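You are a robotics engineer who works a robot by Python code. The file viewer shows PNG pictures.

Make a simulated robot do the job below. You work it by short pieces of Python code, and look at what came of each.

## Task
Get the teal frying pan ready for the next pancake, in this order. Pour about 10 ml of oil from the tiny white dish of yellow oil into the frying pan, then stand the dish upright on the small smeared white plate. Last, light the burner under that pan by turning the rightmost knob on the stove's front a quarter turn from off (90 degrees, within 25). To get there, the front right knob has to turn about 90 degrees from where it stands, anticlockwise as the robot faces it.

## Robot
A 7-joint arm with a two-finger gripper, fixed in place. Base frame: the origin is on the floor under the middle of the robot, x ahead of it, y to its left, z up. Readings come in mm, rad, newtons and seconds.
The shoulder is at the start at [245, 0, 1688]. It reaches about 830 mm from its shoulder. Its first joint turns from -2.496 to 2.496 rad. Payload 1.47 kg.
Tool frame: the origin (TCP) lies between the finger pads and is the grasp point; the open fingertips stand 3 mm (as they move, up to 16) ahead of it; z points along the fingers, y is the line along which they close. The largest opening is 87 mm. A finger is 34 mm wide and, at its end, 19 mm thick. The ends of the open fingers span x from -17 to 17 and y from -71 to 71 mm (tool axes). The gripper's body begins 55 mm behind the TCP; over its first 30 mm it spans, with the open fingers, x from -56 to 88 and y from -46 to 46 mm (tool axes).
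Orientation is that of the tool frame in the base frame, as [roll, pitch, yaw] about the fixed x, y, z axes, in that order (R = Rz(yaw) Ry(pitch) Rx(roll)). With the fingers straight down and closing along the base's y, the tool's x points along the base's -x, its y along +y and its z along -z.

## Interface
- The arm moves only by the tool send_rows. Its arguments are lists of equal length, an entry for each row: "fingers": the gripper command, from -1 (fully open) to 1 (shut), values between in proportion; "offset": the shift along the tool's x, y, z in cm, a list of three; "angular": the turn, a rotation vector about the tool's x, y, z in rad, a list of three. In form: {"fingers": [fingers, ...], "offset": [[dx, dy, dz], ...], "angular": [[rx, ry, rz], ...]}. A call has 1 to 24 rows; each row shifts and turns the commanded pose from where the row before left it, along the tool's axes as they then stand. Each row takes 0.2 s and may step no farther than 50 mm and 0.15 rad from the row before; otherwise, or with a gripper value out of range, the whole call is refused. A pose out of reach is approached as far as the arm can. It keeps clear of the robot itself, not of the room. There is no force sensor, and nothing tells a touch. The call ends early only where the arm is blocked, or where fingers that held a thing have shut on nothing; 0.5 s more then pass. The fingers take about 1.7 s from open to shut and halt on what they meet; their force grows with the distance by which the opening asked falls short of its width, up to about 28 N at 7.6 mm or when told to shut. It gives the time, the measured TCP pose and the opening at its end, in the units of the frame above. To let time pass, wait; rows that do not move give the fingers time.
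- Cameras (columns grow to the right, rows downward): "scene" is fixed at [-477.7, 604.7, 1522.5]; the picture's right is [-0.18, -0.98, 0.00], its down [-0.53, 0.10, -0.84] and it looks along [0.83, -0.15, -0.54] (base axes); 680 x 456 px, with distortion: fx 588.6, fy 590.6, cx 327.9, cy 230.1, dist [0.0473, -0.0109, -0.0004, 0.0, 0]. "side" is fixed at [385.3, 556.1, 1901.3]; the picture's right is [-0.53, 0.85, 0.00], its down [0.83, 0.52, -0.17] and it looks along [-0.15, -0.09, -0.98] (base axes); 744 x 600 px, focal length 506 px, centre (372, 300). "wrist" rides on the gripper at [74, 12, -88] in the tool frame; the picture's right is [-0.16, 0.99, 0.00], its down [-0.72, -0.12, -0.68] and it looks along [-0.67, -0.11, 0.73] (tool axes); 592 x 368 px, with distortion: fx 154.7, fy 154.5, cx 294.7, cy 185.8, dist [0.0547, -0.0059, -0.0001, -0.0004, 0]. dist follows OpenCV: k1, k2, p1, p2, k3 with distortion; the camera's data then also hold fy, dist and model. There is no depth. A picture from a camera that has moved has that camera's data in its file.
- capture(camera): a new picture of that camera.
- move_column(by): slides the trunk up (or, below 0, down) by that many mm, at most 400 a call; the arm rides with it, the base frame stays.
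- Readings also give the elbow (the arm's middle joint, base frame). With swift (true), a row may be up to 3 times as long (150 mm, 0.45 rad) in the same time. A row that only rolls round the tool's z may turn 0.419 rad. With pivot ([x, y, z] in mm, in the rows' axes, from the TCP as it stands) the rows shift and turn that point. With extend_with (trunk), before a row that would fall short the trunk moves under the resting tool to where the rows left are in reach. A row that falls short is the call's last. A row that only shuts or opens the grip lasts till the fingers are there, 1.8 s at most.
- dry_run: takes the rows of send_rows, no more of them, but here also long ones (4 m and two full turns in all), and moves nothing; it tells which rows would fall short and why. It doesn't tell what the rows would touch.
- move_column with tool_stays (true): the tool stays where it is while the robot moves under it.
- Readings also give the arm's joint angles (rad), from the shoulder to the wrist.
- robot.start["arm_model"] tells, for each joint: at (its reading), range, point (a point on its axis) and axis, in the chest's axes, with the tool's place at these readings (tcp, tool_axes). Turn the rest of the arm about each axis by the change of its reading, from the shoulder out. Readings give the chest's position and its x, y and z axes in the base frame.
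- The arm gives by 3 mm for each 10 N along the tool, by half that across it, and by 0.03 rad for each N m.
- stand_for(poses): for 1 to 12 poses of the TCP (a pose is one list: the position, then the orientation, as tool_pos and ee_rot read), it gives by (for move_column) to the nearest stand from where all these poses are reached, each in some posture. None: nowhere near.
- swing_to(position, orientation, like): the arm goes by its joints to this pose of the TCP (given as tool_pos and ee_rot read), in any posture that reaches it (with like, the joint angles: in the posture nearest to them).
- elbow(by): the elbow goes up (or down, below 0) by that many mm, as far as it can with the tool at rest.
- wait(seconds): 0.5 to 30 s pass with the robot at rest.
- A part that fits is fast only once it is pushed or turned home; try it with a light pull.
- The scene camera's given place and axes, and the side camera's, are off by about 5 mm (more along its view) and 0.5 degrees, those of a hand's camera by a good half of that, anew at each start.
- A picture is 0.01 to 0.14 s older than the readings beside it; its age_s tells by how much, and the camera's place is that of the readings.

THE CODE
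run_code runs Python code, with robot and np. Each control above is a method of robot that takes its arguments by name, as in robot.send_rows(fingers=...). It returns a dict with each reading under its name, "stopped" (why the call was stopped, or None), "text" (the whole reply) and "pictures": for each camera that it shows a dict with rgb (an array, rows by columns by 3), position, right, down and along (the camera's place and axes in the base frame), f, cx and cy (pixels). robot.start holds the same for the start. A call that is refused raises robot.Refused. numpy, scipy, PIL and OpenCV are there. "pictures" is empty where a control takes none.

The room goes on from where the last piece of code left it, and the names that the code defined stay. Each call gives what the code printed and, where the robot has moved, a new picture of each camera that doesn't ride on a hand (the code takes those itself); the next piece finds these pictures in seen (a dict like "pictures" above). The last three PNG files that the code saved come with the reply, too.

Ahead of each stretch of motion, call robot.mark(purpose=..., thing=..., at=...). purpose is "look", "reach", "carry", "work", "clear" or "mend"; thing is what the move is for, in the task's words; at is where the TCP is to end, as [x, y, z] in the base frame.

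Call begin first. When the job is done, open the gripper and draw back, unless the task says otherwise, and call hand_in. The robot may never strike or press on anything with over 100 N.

Request:
begin()

```text
The code runs in /workdir/runs/start0.
time_s: 0.0
tool_pos: [324.8, 270.3, 1253.6]
ee_rot: [3.141, -0.002, -3.141]
width: 86.7
joint angles: [-1.237, 0.115, -0.609, 0.565, -1.532, -0.686, 0.494]
elbow: [183.2, 194.8, 1438.2]
trunk travel left (down, up): [-978.0, 262.0]
chest position: [0.1, 0.5, 1601.9]
chest axes: [[1.0, 0.0, 0.0], [0.0, 1.0, 0.0], [0.0, 0.0, 1.0]]
at 0 s; pictures: scene, side
```

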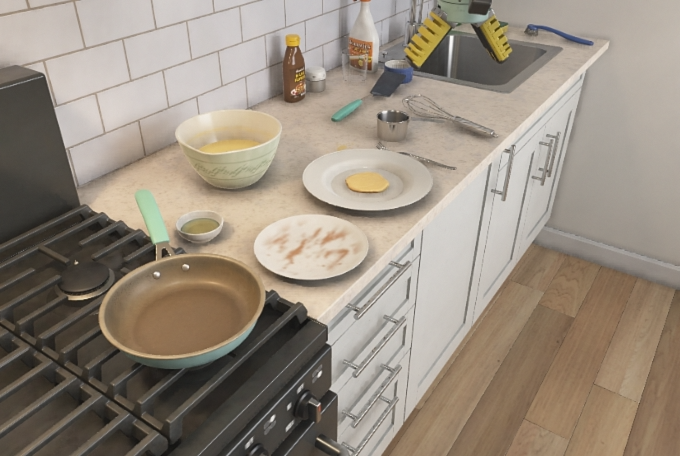

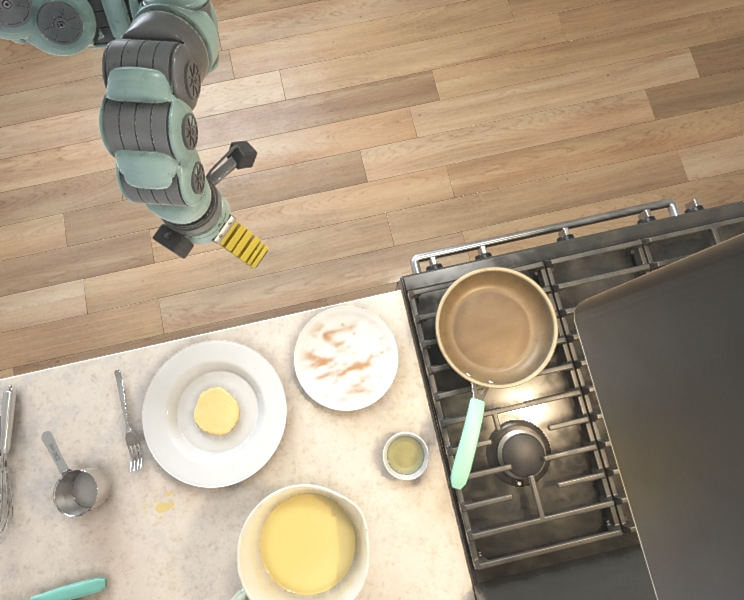

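```python
import json, cv2
from PIL import Image
s=robot.start
for k,v in s.items():
    if k!='pictures': print(k, v)
for c,p in s['pictures'].items():
    print(c,{k:v for k,v in p.items() if k!='rgb'})
w=robot.capture(camera='wrist')
print(w['text'])
pw=w['pictures']['wrist']
print({k:v for k,v in pw.items() if k!='rgb'})
Image.fromarray(pw['rgb']).resize((1184,736),Image.LANCZOS).save('w.png')
Image.fromarray(s['pictures']['scene']['rgb']).resize((1700,1140),Image.LANCZOS).save('sc.png')
Image.fromarray(s['pictures']['side']['rgb']).resize((1488,1200),Image.LANCZOS).save('sd.png')
```

```text
stopped None
text time_s: 0.0
tool_pos: [324.8, 270.3, 1253.6]
ee_rot: [3.141, -0.002, -3.141]
width: 86.7
joint angles: [-1.237, 0.115, -0.609, 0.565, -1.532, -0.686, 0.494]
elbow: [183.2, 194.8, 1438.2]
trunk travel left (down, up): [-978.0, 262.0]
chest position: [0.1, 0.5, 1601.9]
chest axes: [[1.0, 0.0, 0.0], [0.0, 1.0, 0.0], [0.0, 0.0, 1.0]]
time_s 0.0
tool_pos [324.8, 270.3, 1253.6]
ee_rot [3.141, -0.002, -3.141]
width 86.7
joint angles [-1.237, 0.115, -0.609, 0.565, -1.532, -0.686, 0.494]
elbow [183.2, 194.8, 1438.2]
trunk travel left (down, up) [-978.0, 262.0]
chest position [0.1, 0.5, 1601.9]
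chest axes [[1.0, 0.0, 0.0], [0.0, 1.0, 0.0], [0.0, 0.0, 1.0]]
arm_model {'at': [-1.23744, 0.11589, -0.6086, 0.56514, -1.5317, -0.68661, 0.49428], 'range': [[-2.46091, 2.46091], [-0.41888, 0.64577], [-0.62832, 0.62832], [-0.29671, 0.64577], [-2.86234, 2.86234], [-0.68068, 0.68068], [-3.00197, 3.00197]], 'point': [[245.0, 0.0, 85.0], [250.3, 15.3, -92.4], [234.5, 51.7, -172.8], [184.1, 195.3, -166.6], [220.6, 215.0, -144.6], [324.8, 271.3, -167.4], [324.8, 271.3, -227.4]], 'axis': [[0.0, 0.0, -1.0], [2.8349, -0.9816, 0.0], [-0.6152, -1.7768, -0.6816], [1.7273, 0.7553, -3.5279], [0.7768, 0.4191, 0.4701], [1.4248, -2.6401, -0.0004], [0.0001, 0.0002, -1.0]], 'slides': [False, False, False, False, False, False, False], 'tcp': [324.8, 271.3, -349.8], 'tool_axes': [[-1.0, -0.0007, -0.0001], [-0.0007, 1.0, 0.0002], [0.0001, 0.0002, -1.0]]}
scene {'position': array([-477.7,  604.7, 1522.5]), 'right': array([-0.1817, -0.9834,  0.    ]), 'down': array([-0.533 ,  0.0985, -0.8404]), 'along': array([ 0.8264, -0.1527, -0.542 ]), 'f': 588.6, 'cx': 327.9, 'cy': 230.1, 'fy': 590.6, 'dist': array([ 0.0473, -0.0109, -0.0004,  0.    ,  0.    ]), 'model': 'radial', 'age_s': 0.03}
wrist {'position': array([ 250.7,  283.3, 1341.7]), 'right': array([1.584e-01, 9.873e-01, 3.000e-04]), 'down': array([ 0.7241, -0.1165,  0.6798]), 'along': array([ 0.6712, -0.1075, -0.7335]), 'f': 154.7, 'cx': 294.7, 'cy': 185.8, 'fy': 154.5, 'dist': array([ 0.0547, -0.0059, -0.0001, -0.0004,  0.    ]), 'model': 'radial', 'age_s': 0.049}
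side {'position': array([ 385.3,  556.1, 1901.3]), 'right': array([-0.5315,  0.8471,  0.    ]), 'down': array([ 0.8342,  0.5234, -0.174 ]), 'along': array([-0.1474, -0.0925, -0.9847]), 'f': 506.0, 'cx': 372.0, 'cy': 300.0, 'age_s': 0.039}
taken
{'position': array([ 250.7,  283.3, 1341.7]), 'right': array([1.584e-01, 9.873e-01, 3.000e-04]), 'down': array([ 0.7241, -0.1165,  0.6798]), 'along': array([ 0.6712, -0.1075, -0.7335]), 'f': 154.7, 'cx': 294.7, 'cy': 185.8, 'fy': 154.5, 'dist': array([ 0.0547, -0.0059, -0.0001, -0.0004,  0.    ]), 'model': 'radial', 'age_s': 0.049}
at 0 s; pictures: w.png, sc.png, sd.png
```

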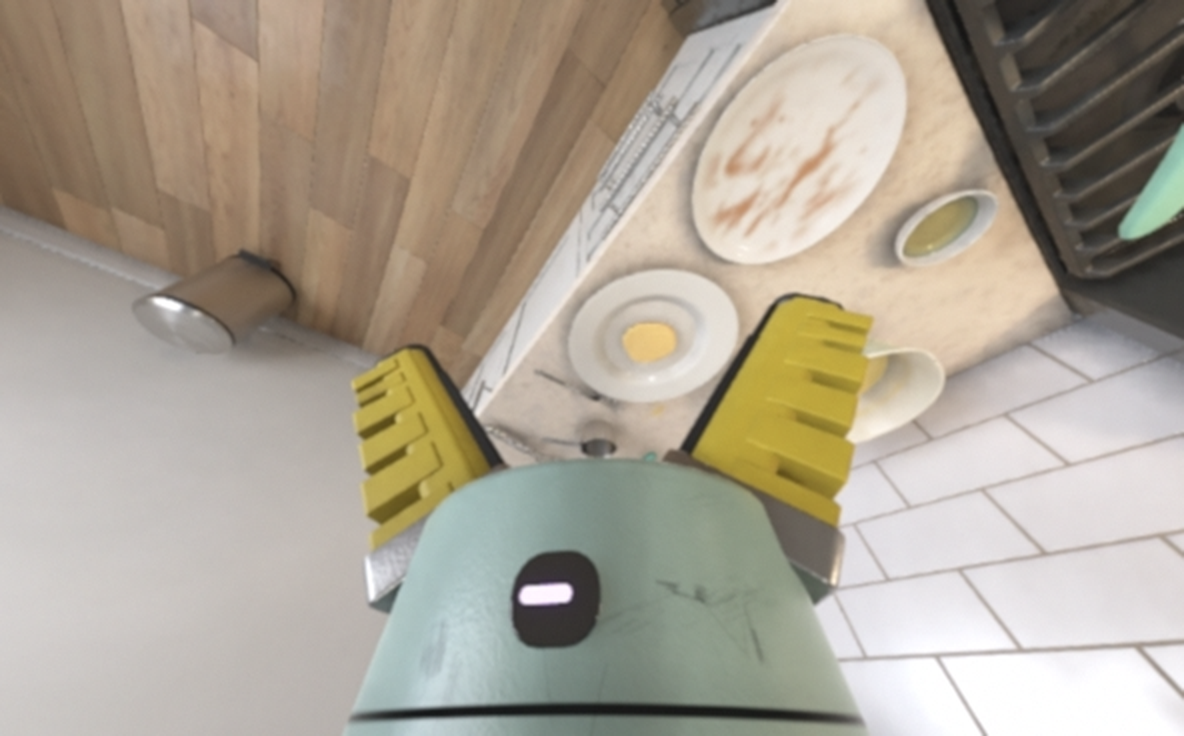

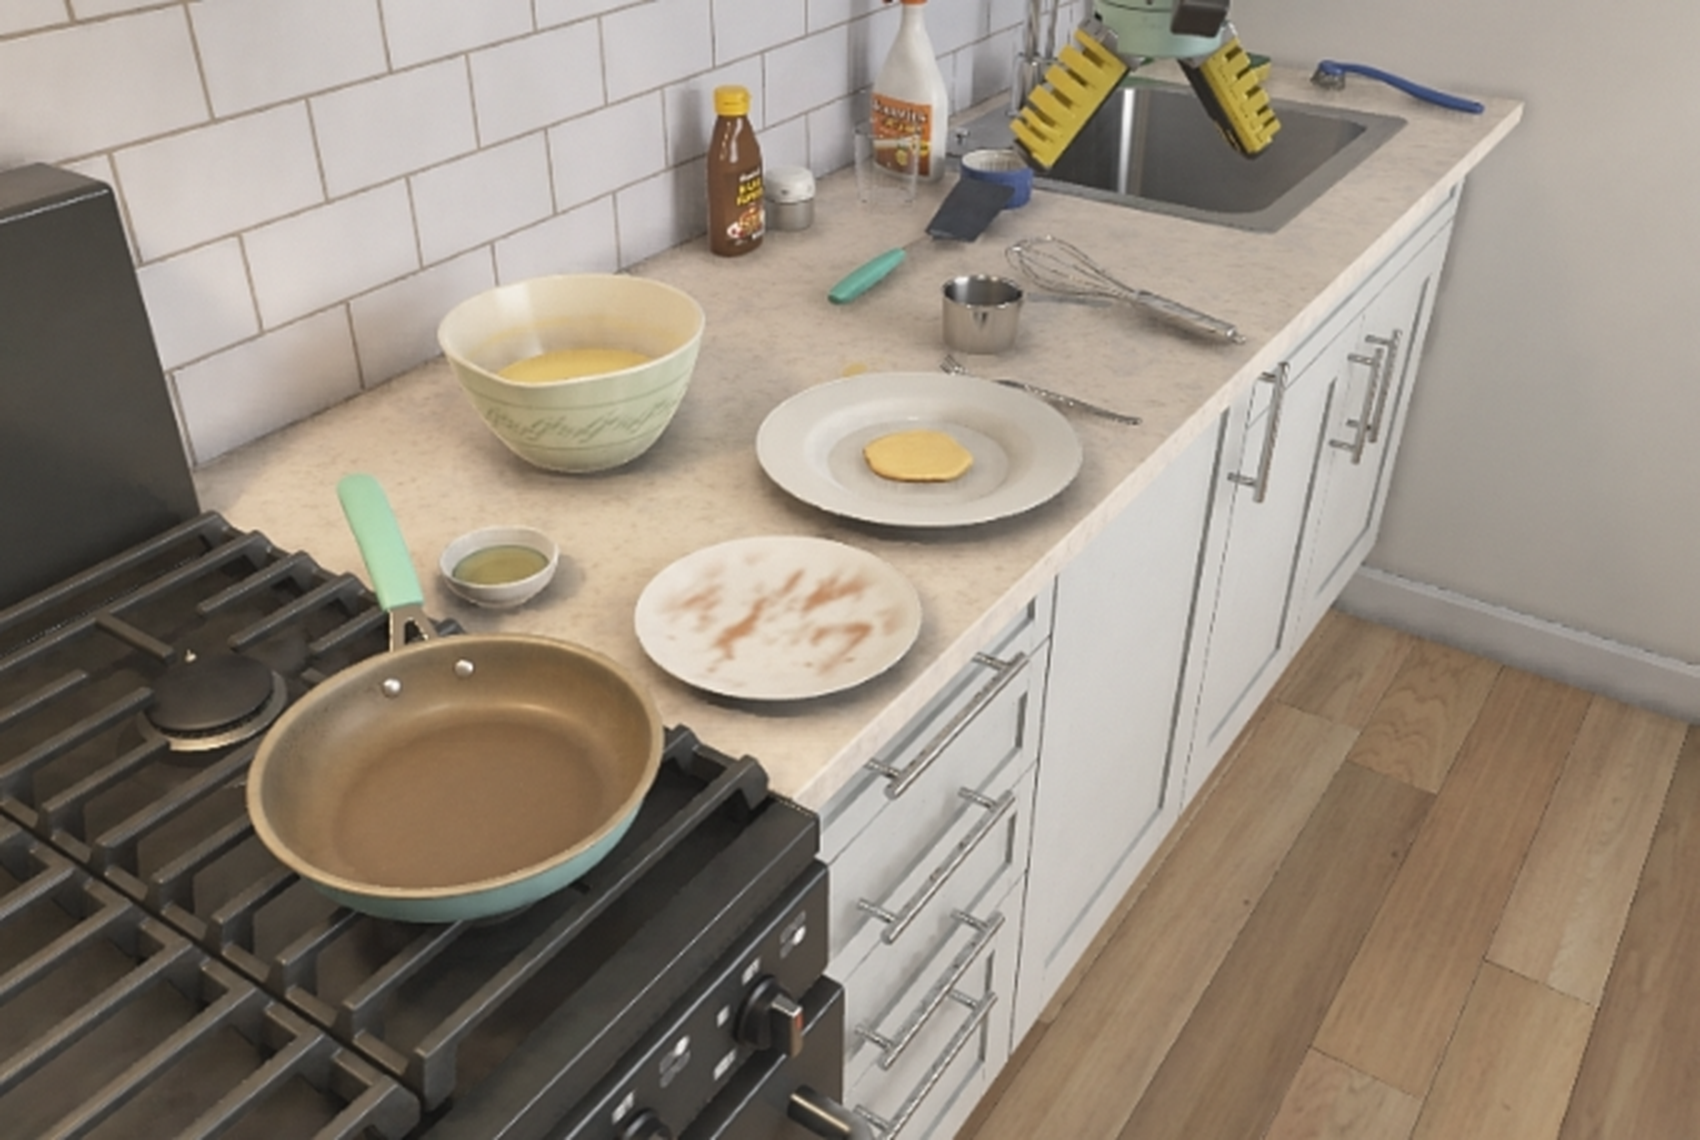

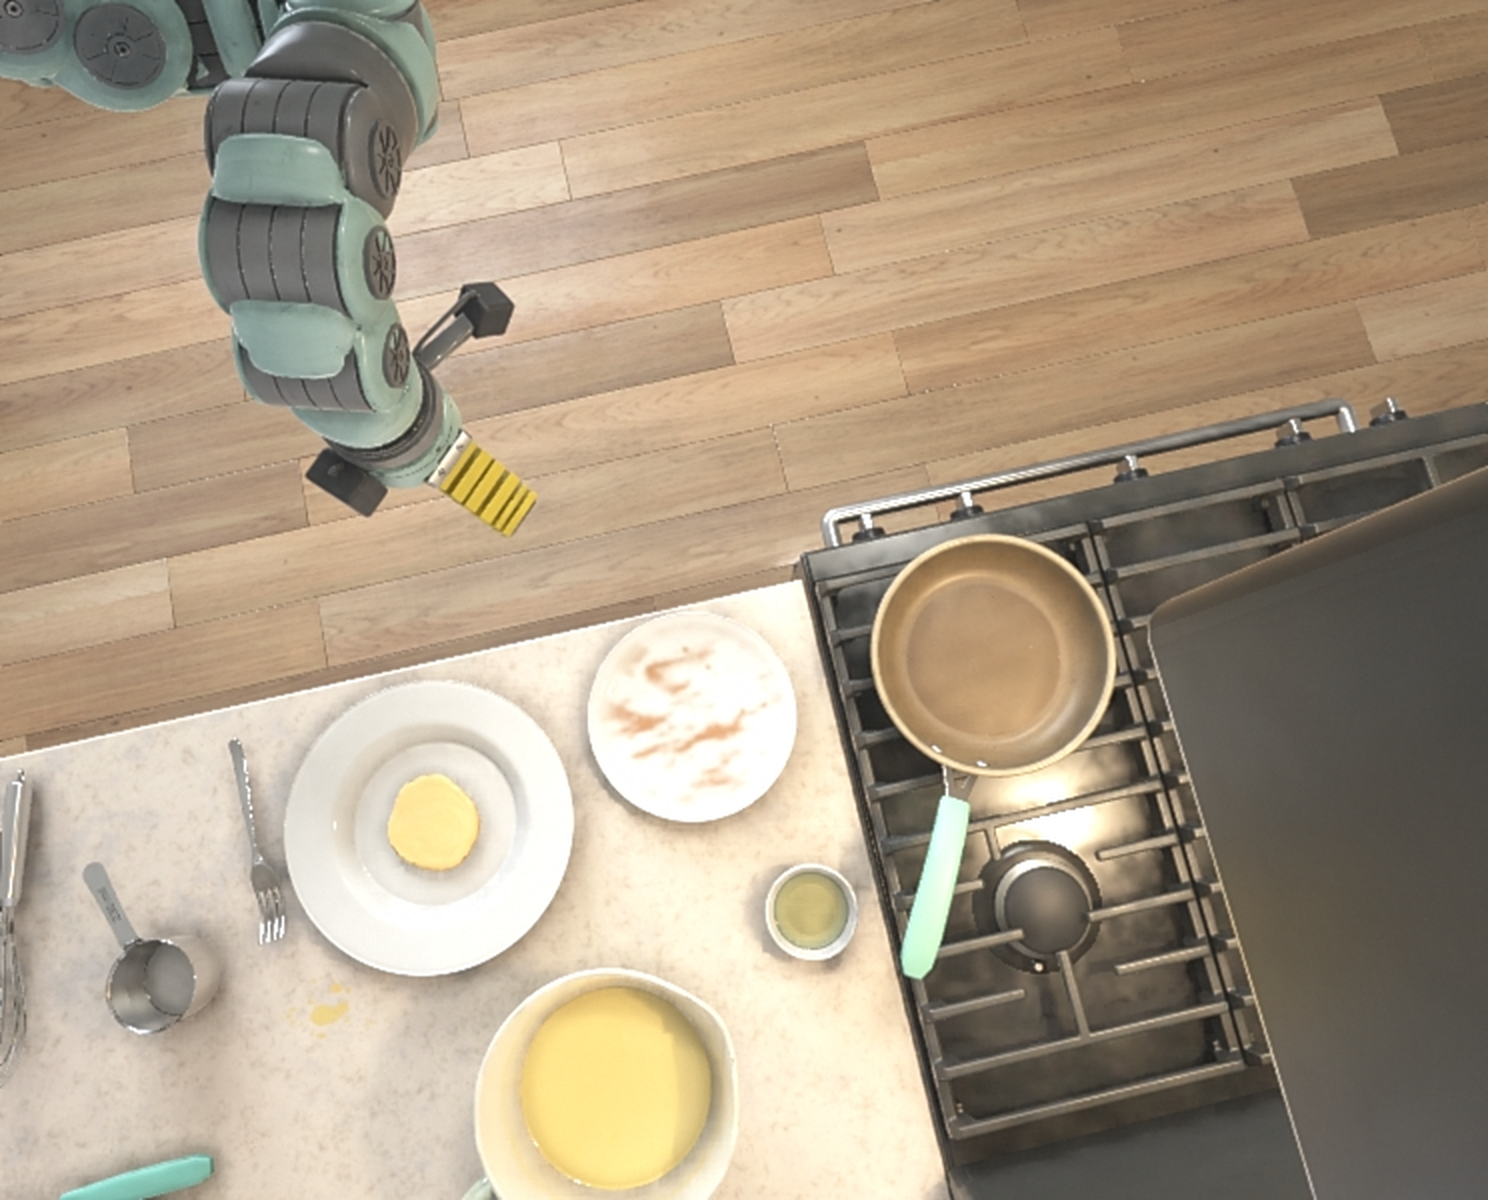

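```python
from scipy.spatial.transform import Rotation as Rot
from scipy.optimize import least_squares
P0=dict(s['pictures']); P0['wrist']=pw
def camR(p):
    M=np.array([p['right'],p['down'],p['along']],float)
    u,_,vt=np.linalg.svd(M); return u@vt
def K(p): return np.array([[p['f'],0,p['cx']],[0,p.get('fy',p['f']),p['cy']],[0,0,1.]])
def D(p): return np.array(p.get('dist',np.zeros(5)),float)
def proj(p,X):
    X=np.atleast_2d(np.array(X,float)); Xc=(X-p['position'])@camR(p).T
    uv,_=cv2.projectPoints(Xc.reshape(-1,1,3),np.zeros(3),np.zeros(3),K(p),D(p)); return uv.reshape(-1,2)
def ray(p,uv):
    uv=np.atleast_2d(np.array(uv,float))
    n=cv2.undistortPointsIter(uv.reshape(-1,1,2),K(p),D(p),None,None,(3,100,1e-9)).reshape(-1,2)
    d=np.c_[n,np.ones(len(n))]@camR(p); return d/np.linalg.norm(d,axis=1)[:,None]
def onz(p,uv,z):
    d=ray(p,uv); t=(z-p['position'][2])/d[:,2]; return p['position']+d*t[:,None]
def tri(obs):
    A=np.zeros((3,3));b=np.zeros(3)
    for p,uv in obs:
        d=ray(p,uv)[0];M=np.eye(3)-np.outer(d,d);A+=M;b+=M@p['position']
    X=np.linalg.solve(A,b)
    return X,[np.round(proj(p,X)[0]-uv,1) for p,uv in obs]
def crop(p,x0,y0,x1,y1,k,name=None,pts=None,grid=10,gamma=1):
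    im=p['rgb'][y0:y1,x0:x1]
    if gamma!=1: im=(255*(im/255.)**gamma).astype(np.uint8)
    im=cv2.resize(im,None,fx=k,fy=k,interpolation=cv2.INTER_CUBIC).copy()
    if grid:
        for x in range((x0//grid+1)*grid,x1,grid):
            X=int((x-x0+.5)*k); cv2.line(im,(X,0),(X,8),(255,0,0),1); cv2.putText(im,str(x),(X-12,20),0,.4,(255,0,0),1)
        for y in range((y0//grid+1)*grid,y1,grid):
            Y=int((y-y0+.5)*k); cv2.line(im,(0,Y),(8,Y),(255,0,0),1); cv2.putText(im,str(y),(10,Y+4),0,.4,(255,0,0),1)
    if pts is not None:
        cols=[(255,0,0),(0,0,255),(0,200,0),(255,0,255),(0,255,255)]
        if not isinstance(pts,list): pts=[pts]
        for i,pp in enumerate(pts):
            for u,v in pp:
                if abs(u)<5000 and abs(v)<5000: cv2.circle(im,(int((u-x0+.5)*k),int((v-y0+.5)*k)),1,cols[i%5],-1)
    if name: Image.fromarray(im).save(name)
    return im
crop(P0['scene'],160,195,240,260,14,'a.png')
crop(P0['side'],370,420,445,490,14,'b.png')
crop(P0['wrist'],435,80,515,145,14,'c.png')
print(tri([(P0['scene'],(199.5,225)),(P0['side'],(405.5,456))]))
print(tri([(P0['scene'],(311,246)),(P0['side'],(346,358))]))
```

```text
(array([453.5915141 , 669.96245425, 950.45872676]), [array([-0.3, -0. ]), array([-0.3, -0.2])])
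(array([361.75647269, 481.57448022, 942.51406775]), [array([-1.1,  0.1]), array([-0.8, -0.6])])
at 0 s; pictures: a.png, b.png, c.png
```

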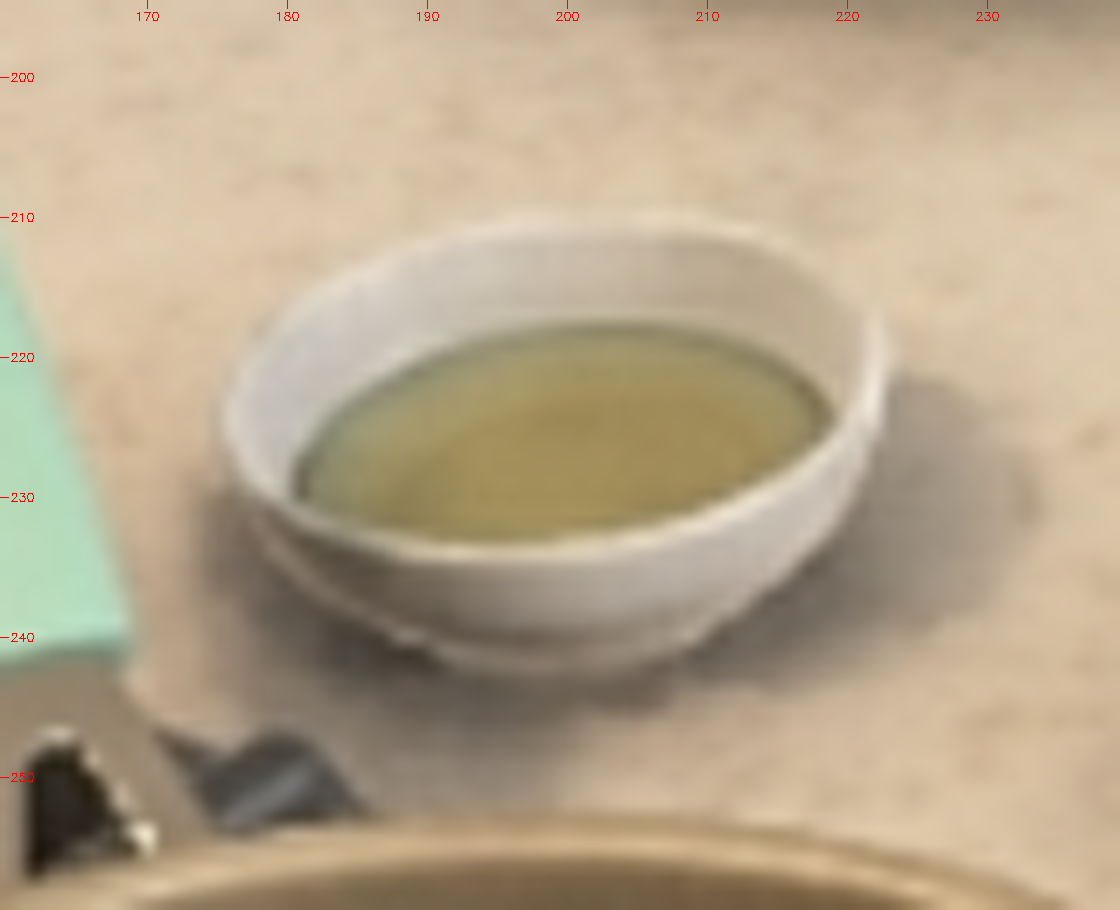

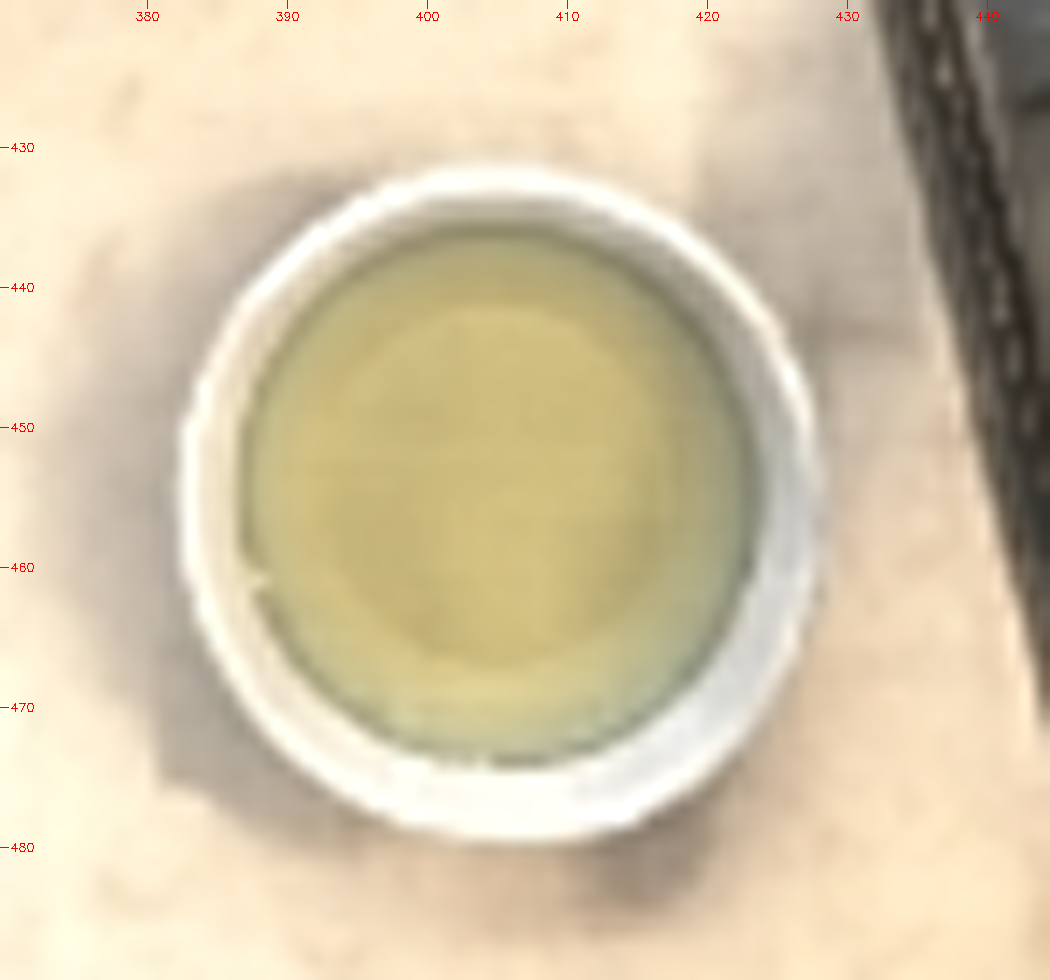

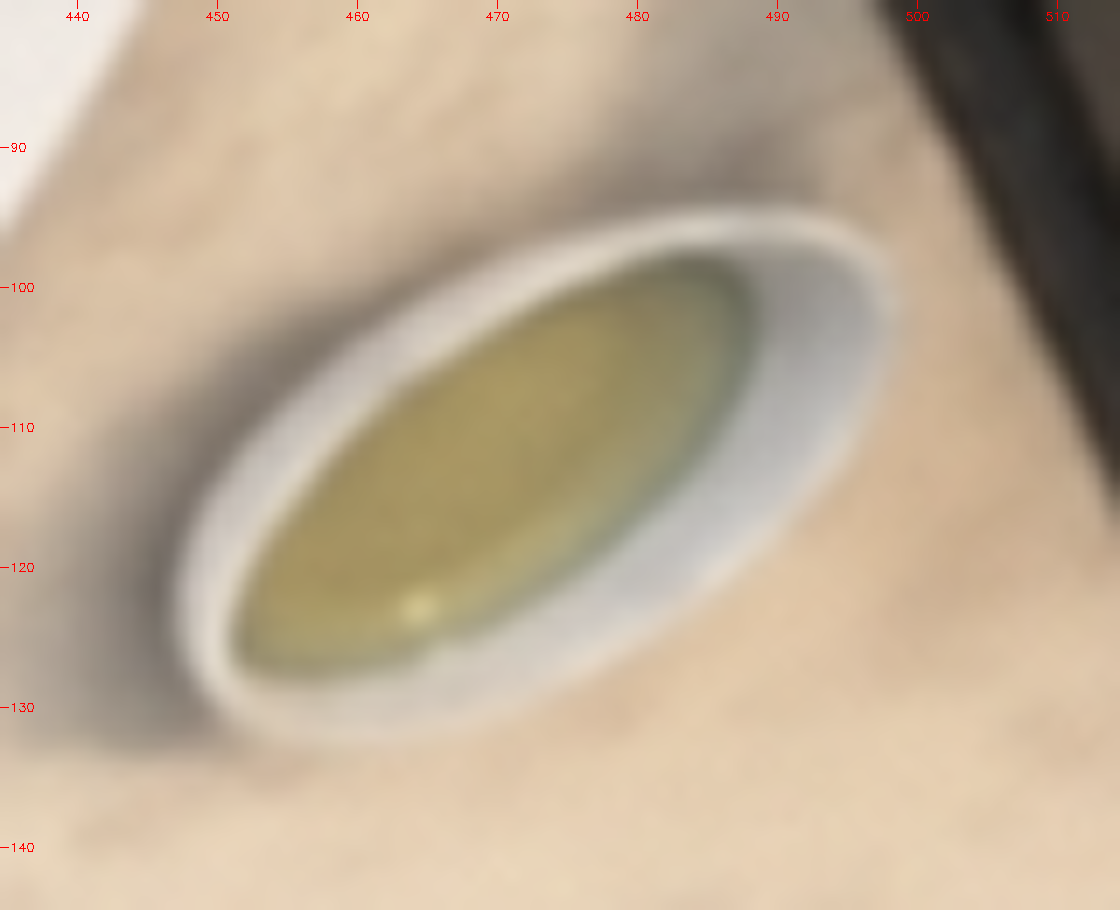

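```python
def cp(pts,x0,y0,k): return np.array(pts,float)/k+[x0-.5,y0-.5]
def circ(c,r,n=120):
    a=np.linspace(0,2*np.pi,n,endpoint=False); return np.c_[c[0]+r*np.cos(a),c[1]+r*np.sin(a),np.full(n,c[2])]
def d2curve(uv,C):
    A=C;B=np.roll(C,-1,0);AB=B-A
    t=np.clip(((uv[:,None]-A[None])*AB[None]).sum(2)/(AB**2).sum(1)[None],0,1)
    Q=A[None]+t[...,None]*AB[None];dd=uv[:,None]-Q;d=np.linalg.norm(dd,axis=2);i=d.argmin(1);j=np.arange(len(uv))
    sg=np.sign(AB[i,0]*dd[j,i,1]-AB[i,1]*dd[j,i,0]); return d[j,i]*sg
def fitc(obs,x0):
    f=lambda x:np.concatenate([d2curve(uv,proj(p,circ(x[:3],x[3]))) for p,uv in obs])
    r=least_squares(f,x0); return r.x, np.sqrt(np.mean(r.fun**2))
S,T,W=P0['scene'],P0['side'],P0['wrist']
O={}
O['rim']=[(S,cp([(222,410),(245,345),(310,285),(400,243),(500,218),(620,208),(740,220),(830,262),(888,335),(880,400),(820,470),(720,525),(600,555),(480,562),(370,550),(280,515),(235,465)],160,195,14)),
 (T,cp([(500,163),(620,185),(720,250),(795,355),(826,490),(805,630),(740,745),(640,818),(520,843),(400,825),(290,760),(210,650),(178,500),(198,380),(260,275),(370,190)],370,420,14)),
 (W,cp([(175,600),(195,500),(270,395),(380,315),(500,255),(630,215),(750,203),(850,225),(900,300),(880,400),(800,520),(690,615),(560,695),(440,735),(340,745),(250,730),(195,680)],435,80,14))]
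O['oil']=[(S,cp([(293,485),(320,425),(390,370),(480,335),(600,320),(700,330),(780,360),(833,415)],160,195,14)),
 (T,cp([(495,222),(600,243),(690,310),(745,400),(763,500),(740,615),(680,700),(600,752),(510,768),(400,748),(310,680),(238,500),(255,395),(310,305),(400,240)],370,420,14)),
 (W,cp([(228,645),(260,678),(330,682),(480,632),(580,570),(670,490),(735,405),(760,320),(740,270)],435,80,14))]
for k in ['rim','oil']:
    print(k,fitc(O[k],[453,670,955,40]),fitc(O[k][:2],[453,670,955,40]),fitc(O[k][1:],[453,670,955,40]))
crop(S,90,240,280,380,7,'a.png')
crop(T,425,255,570,400,8,'b.png')
crop(S,230,320,370,456,8,'c.png',gamma=.6)
```

```text
rim (array([453.16609146, 667.31131294, 954.41532509,  43.00364412]), np.float64(1.6736486105025932)) (array([452.00753881, 668.82838874, 958.46801422,  42.21168627]), np.float64(0.22963738033729472)) (array([453.28279295, 669.9187599 , 946.10674432,  43.37771777]), np.float64(1.109384581812101))
oil (array([453.53803022, 668.84139358, 943.00203231,  34.31768467]), np.float64(0.9149631876367298)) (array([452.31733324, 669.45087772, 946.38949981,  34.23898898]), np.float64(0.10471078308078575)) (array([453.40956873, 670.43389337, 936.7624929 ,  34.6434223 ]), np.float64(0.2744142870283508))
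at 0 s; pictures: a.png, b.png, c.png
```

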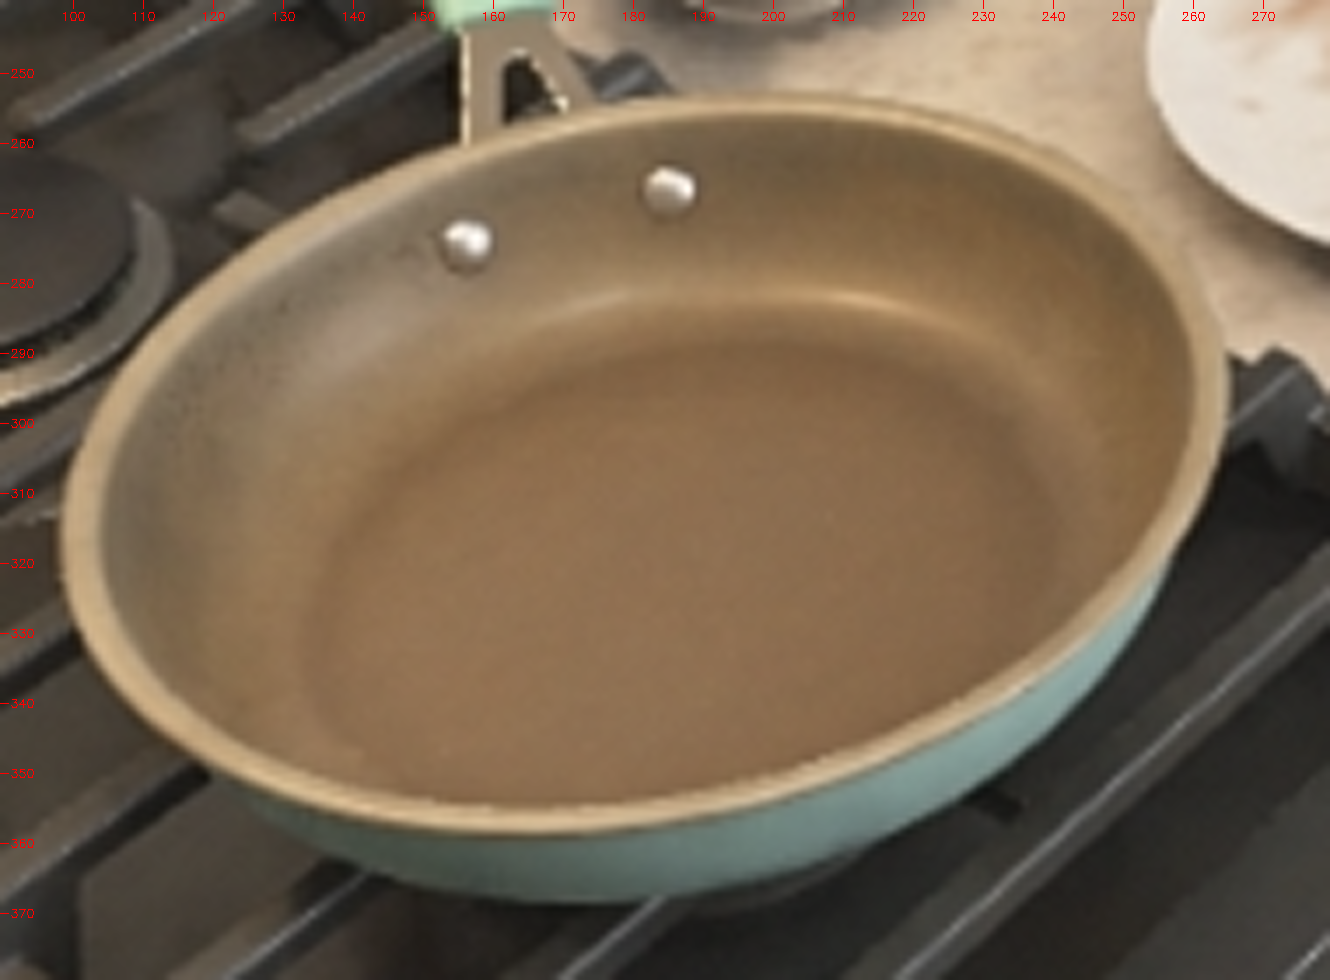

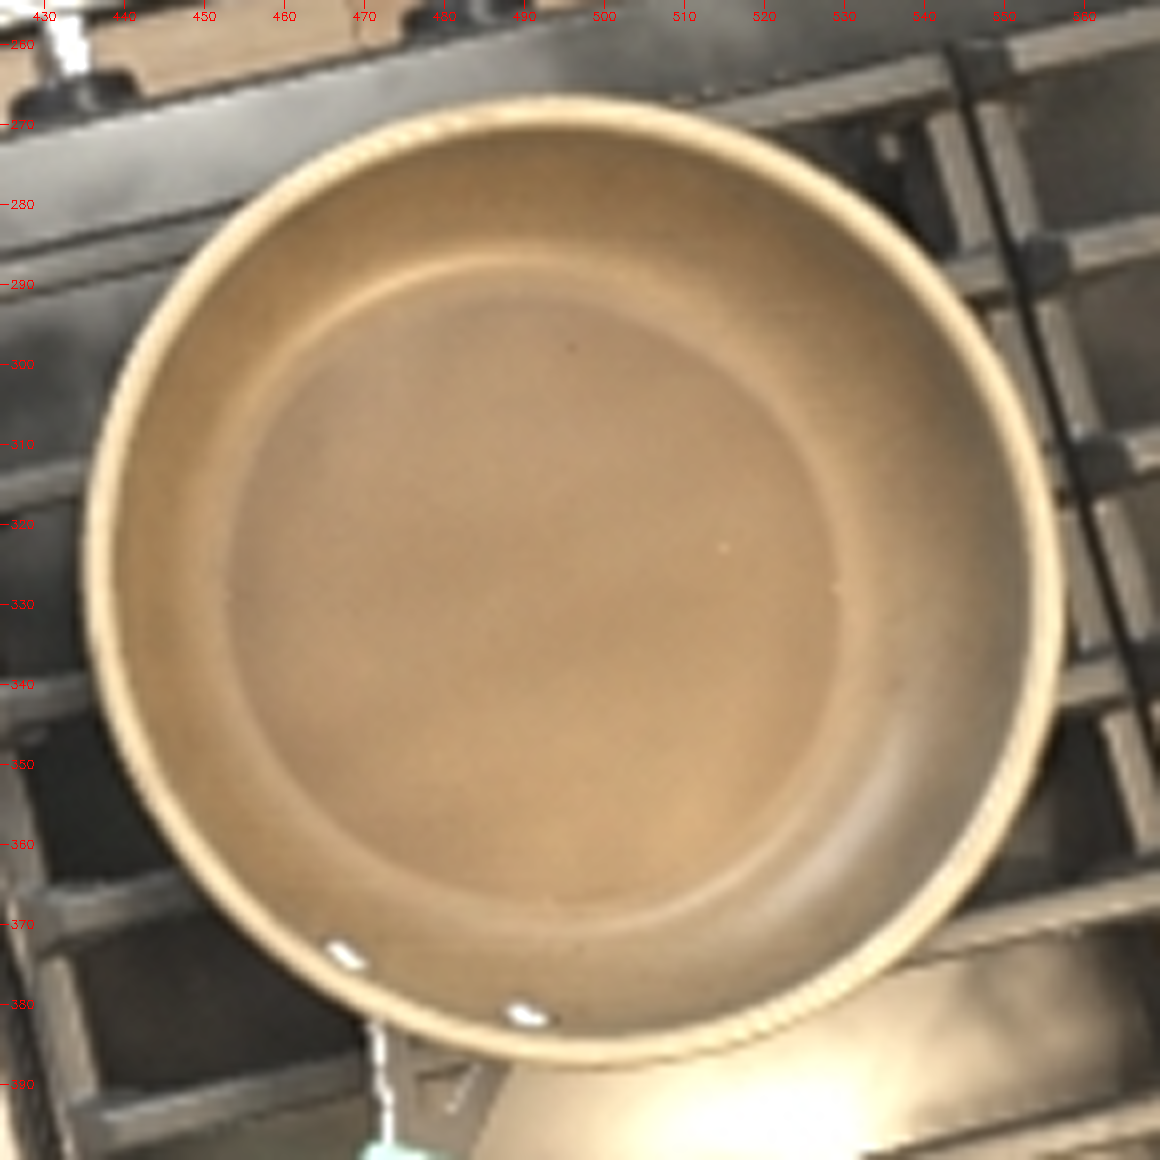

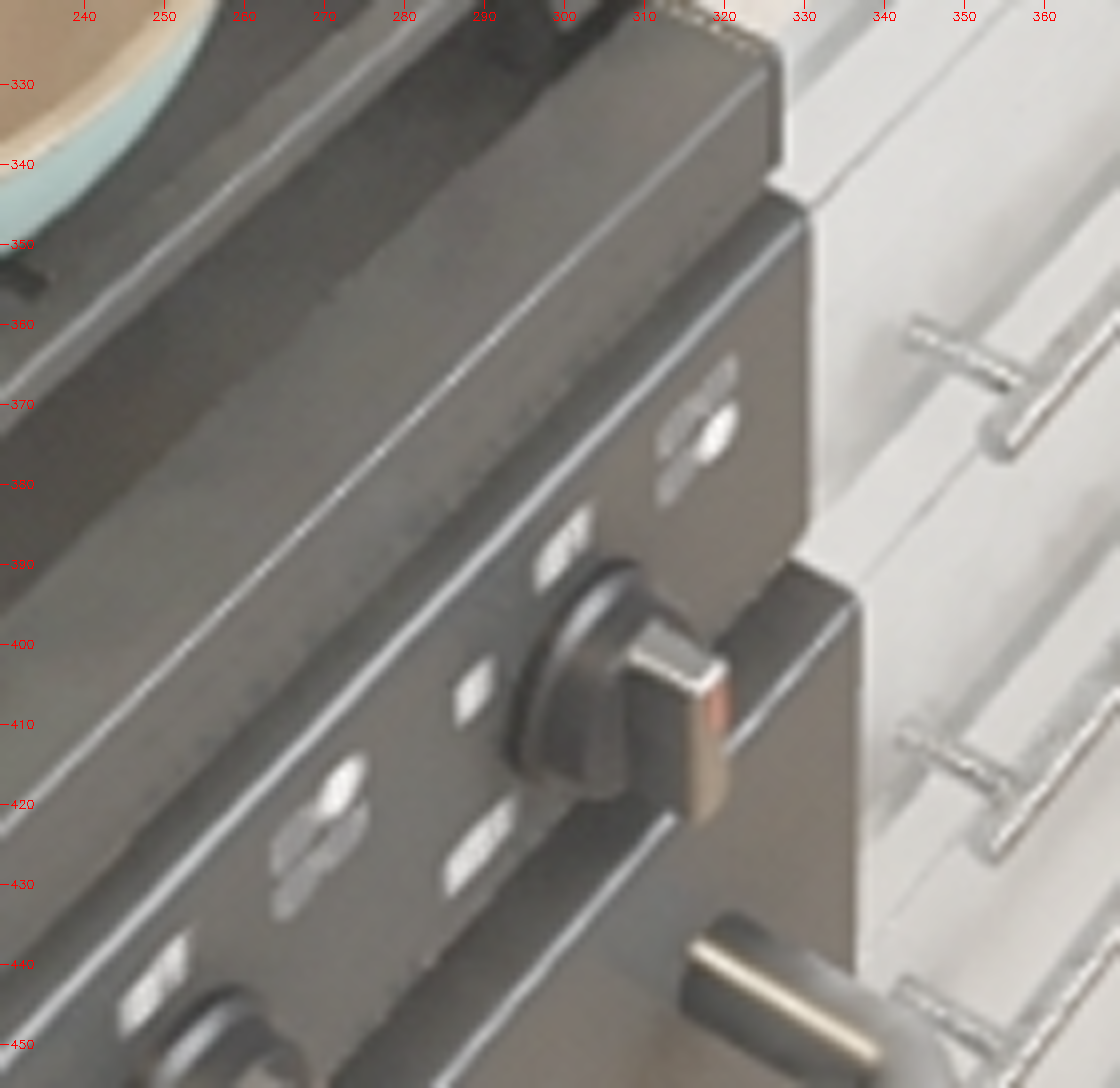

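```python
O['pan']=[(S,cp([(58,530),(85,420),(170,305),(300,210),(450,147),(620,103),(800,92),(960,112),(1090,170),(1190,265),(1231,385),(1205,500),(1130,605),(1020,695),(870,772),(700,822),(520,838),(350,820),(210,762),(105,665)],90,240,7)),
(T,cp([(560,94),(720,118),(870,195),(985,320),(1050,470),(1066,600),(1040,760),(960,900),(830,1010),(700,1055),(590,1066),(430,1038),(290,960),(165,820),(100,670),(83,550),(110,390),(190,260),(300,168),(430,110)],425,255,8))]
print(fitc(O['pan'],[200,700,1000,100]))
crop(S,245,205,380,290,10,'a.png')
crop(T,285,245,505,420,7,'b.png')
crop(W,325,0,470,140,8,'c.png')
```

```text
(array([ 172.56338831,  684.17750939, 1007.01878911,  109.94468005]), np.float64(0.5913439910196273))
at 0 s; pictures: a.png, b.png, c.png
```

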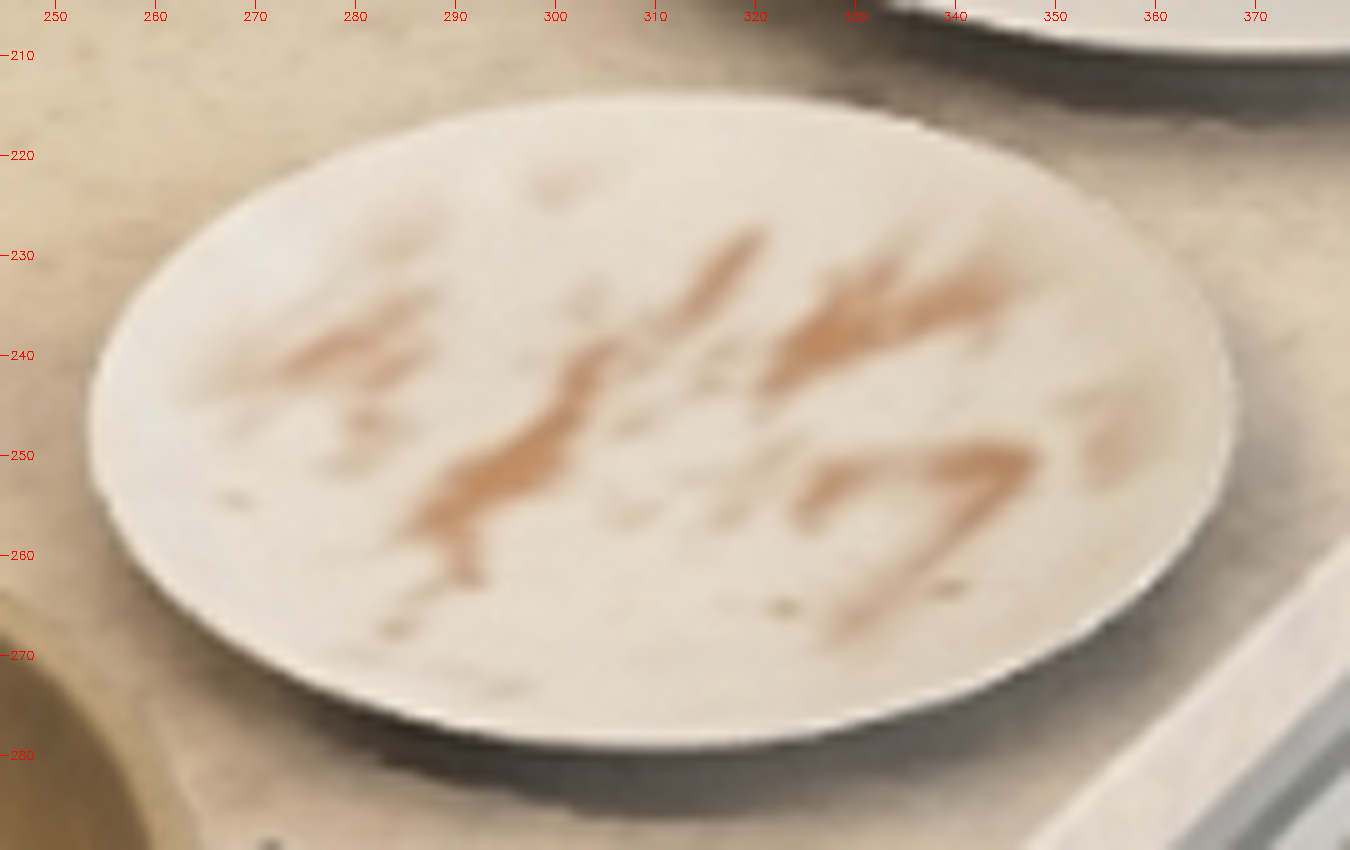

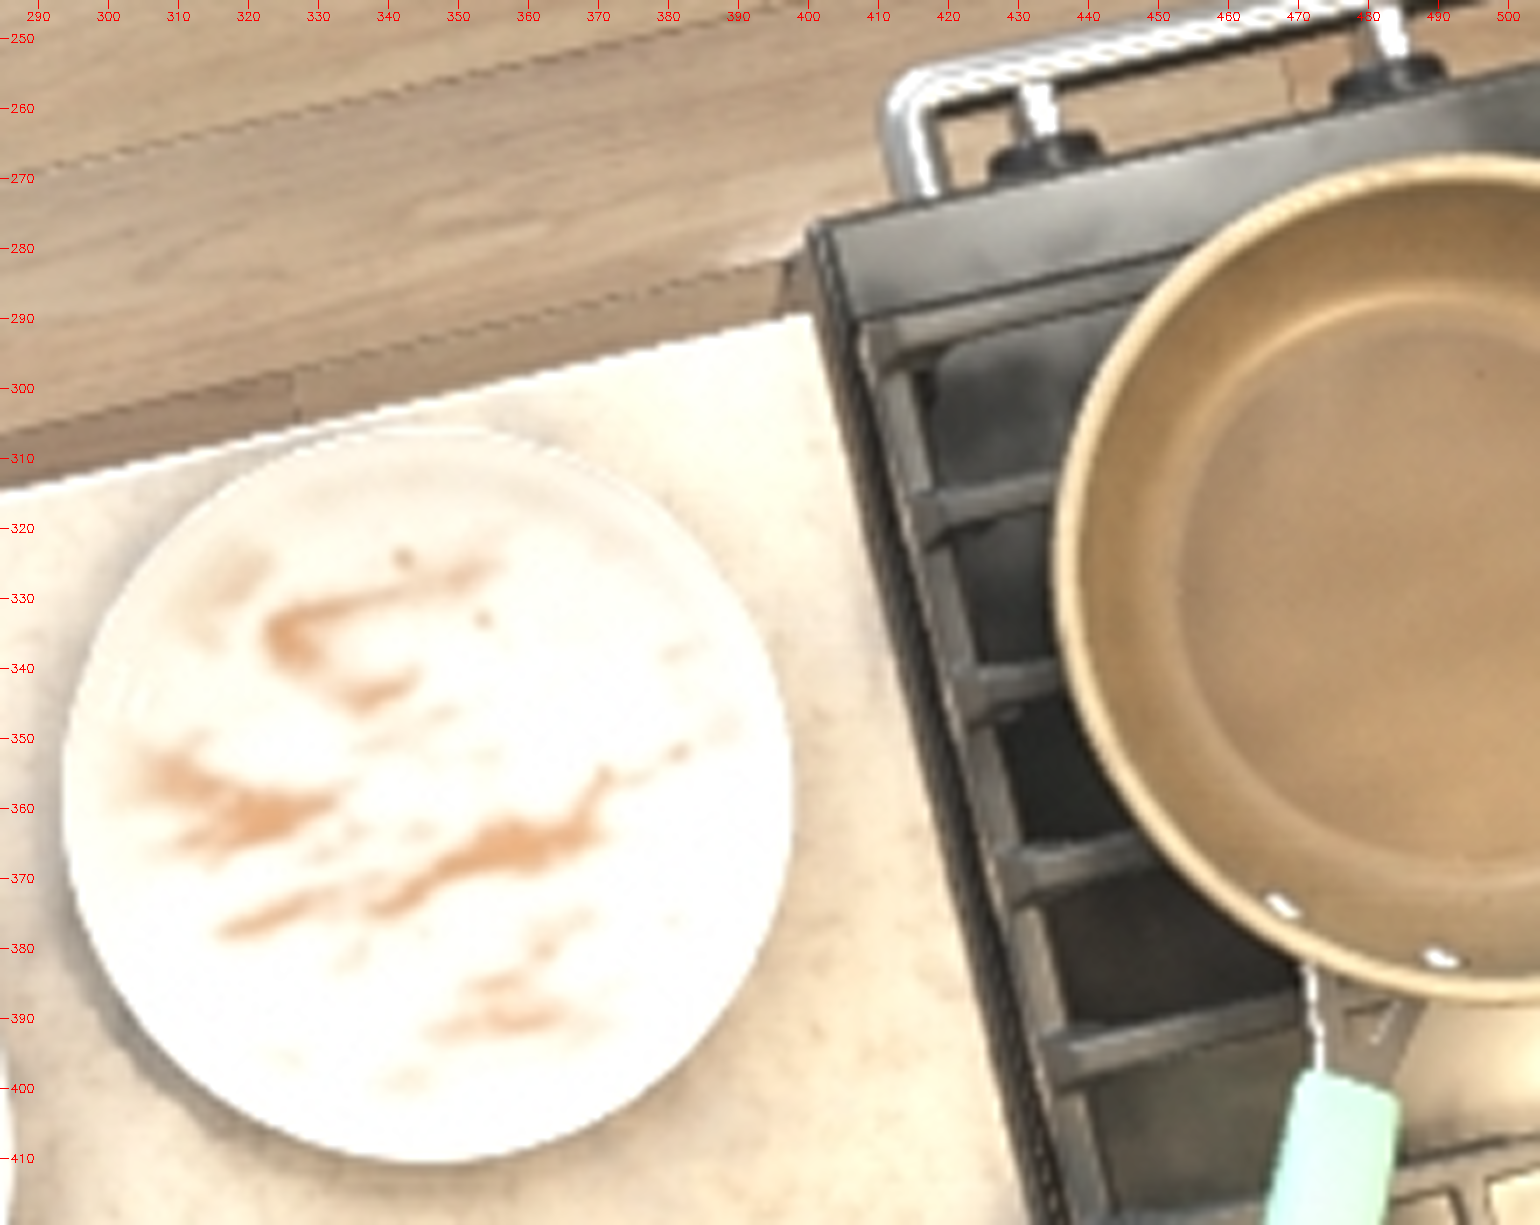

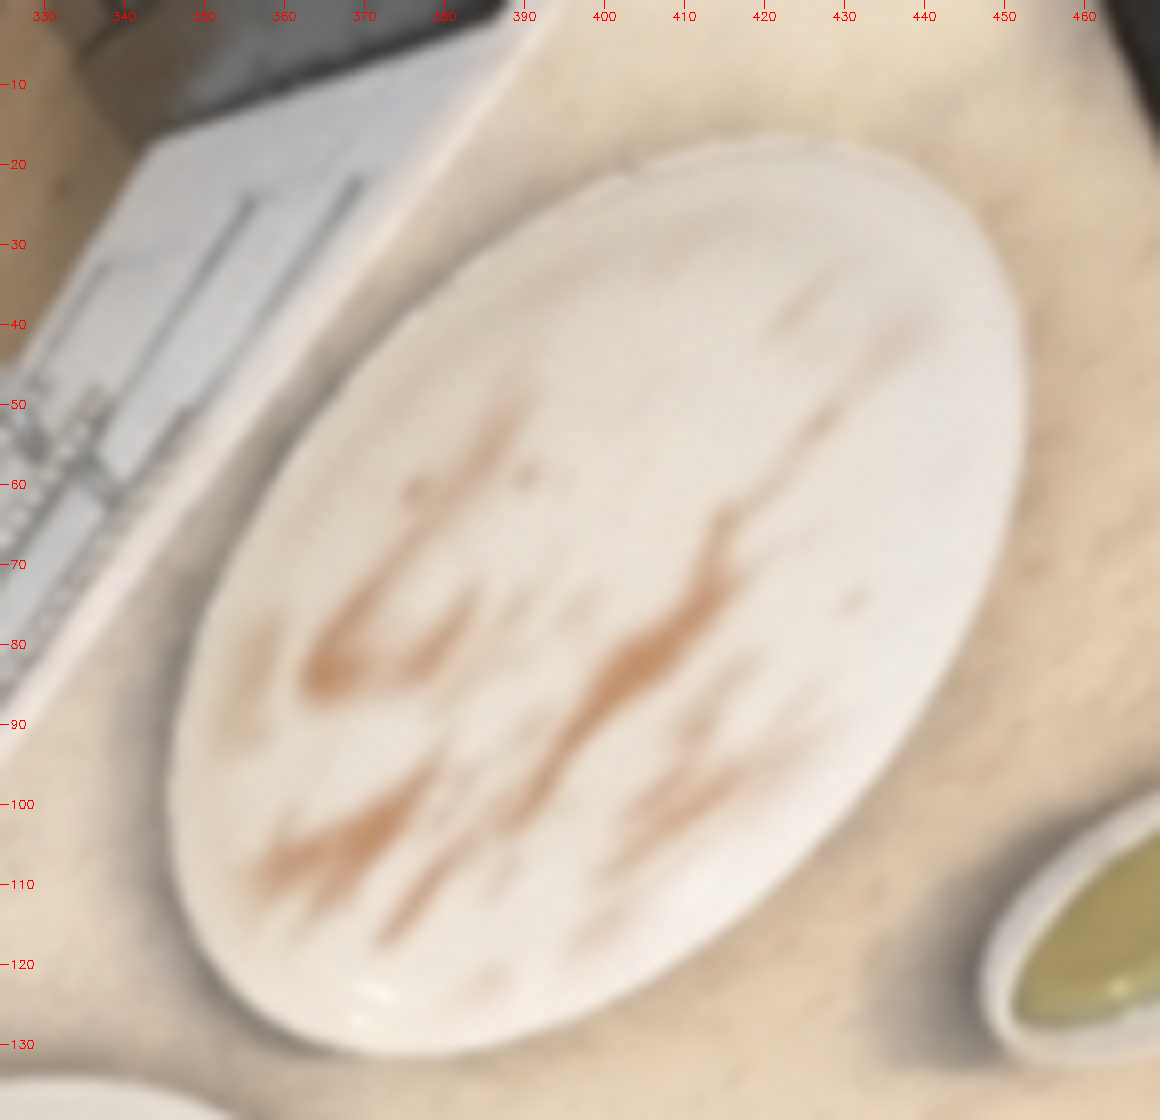

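```python
crop(S,290,100,470,220,8,'a.png')
crop(T,30,330,300,530,5,'b.png')
crop(W,255,125,380,240,9,'c.png')
```

```text
at 0 s; pictures: a.png, b.png, c.png
```

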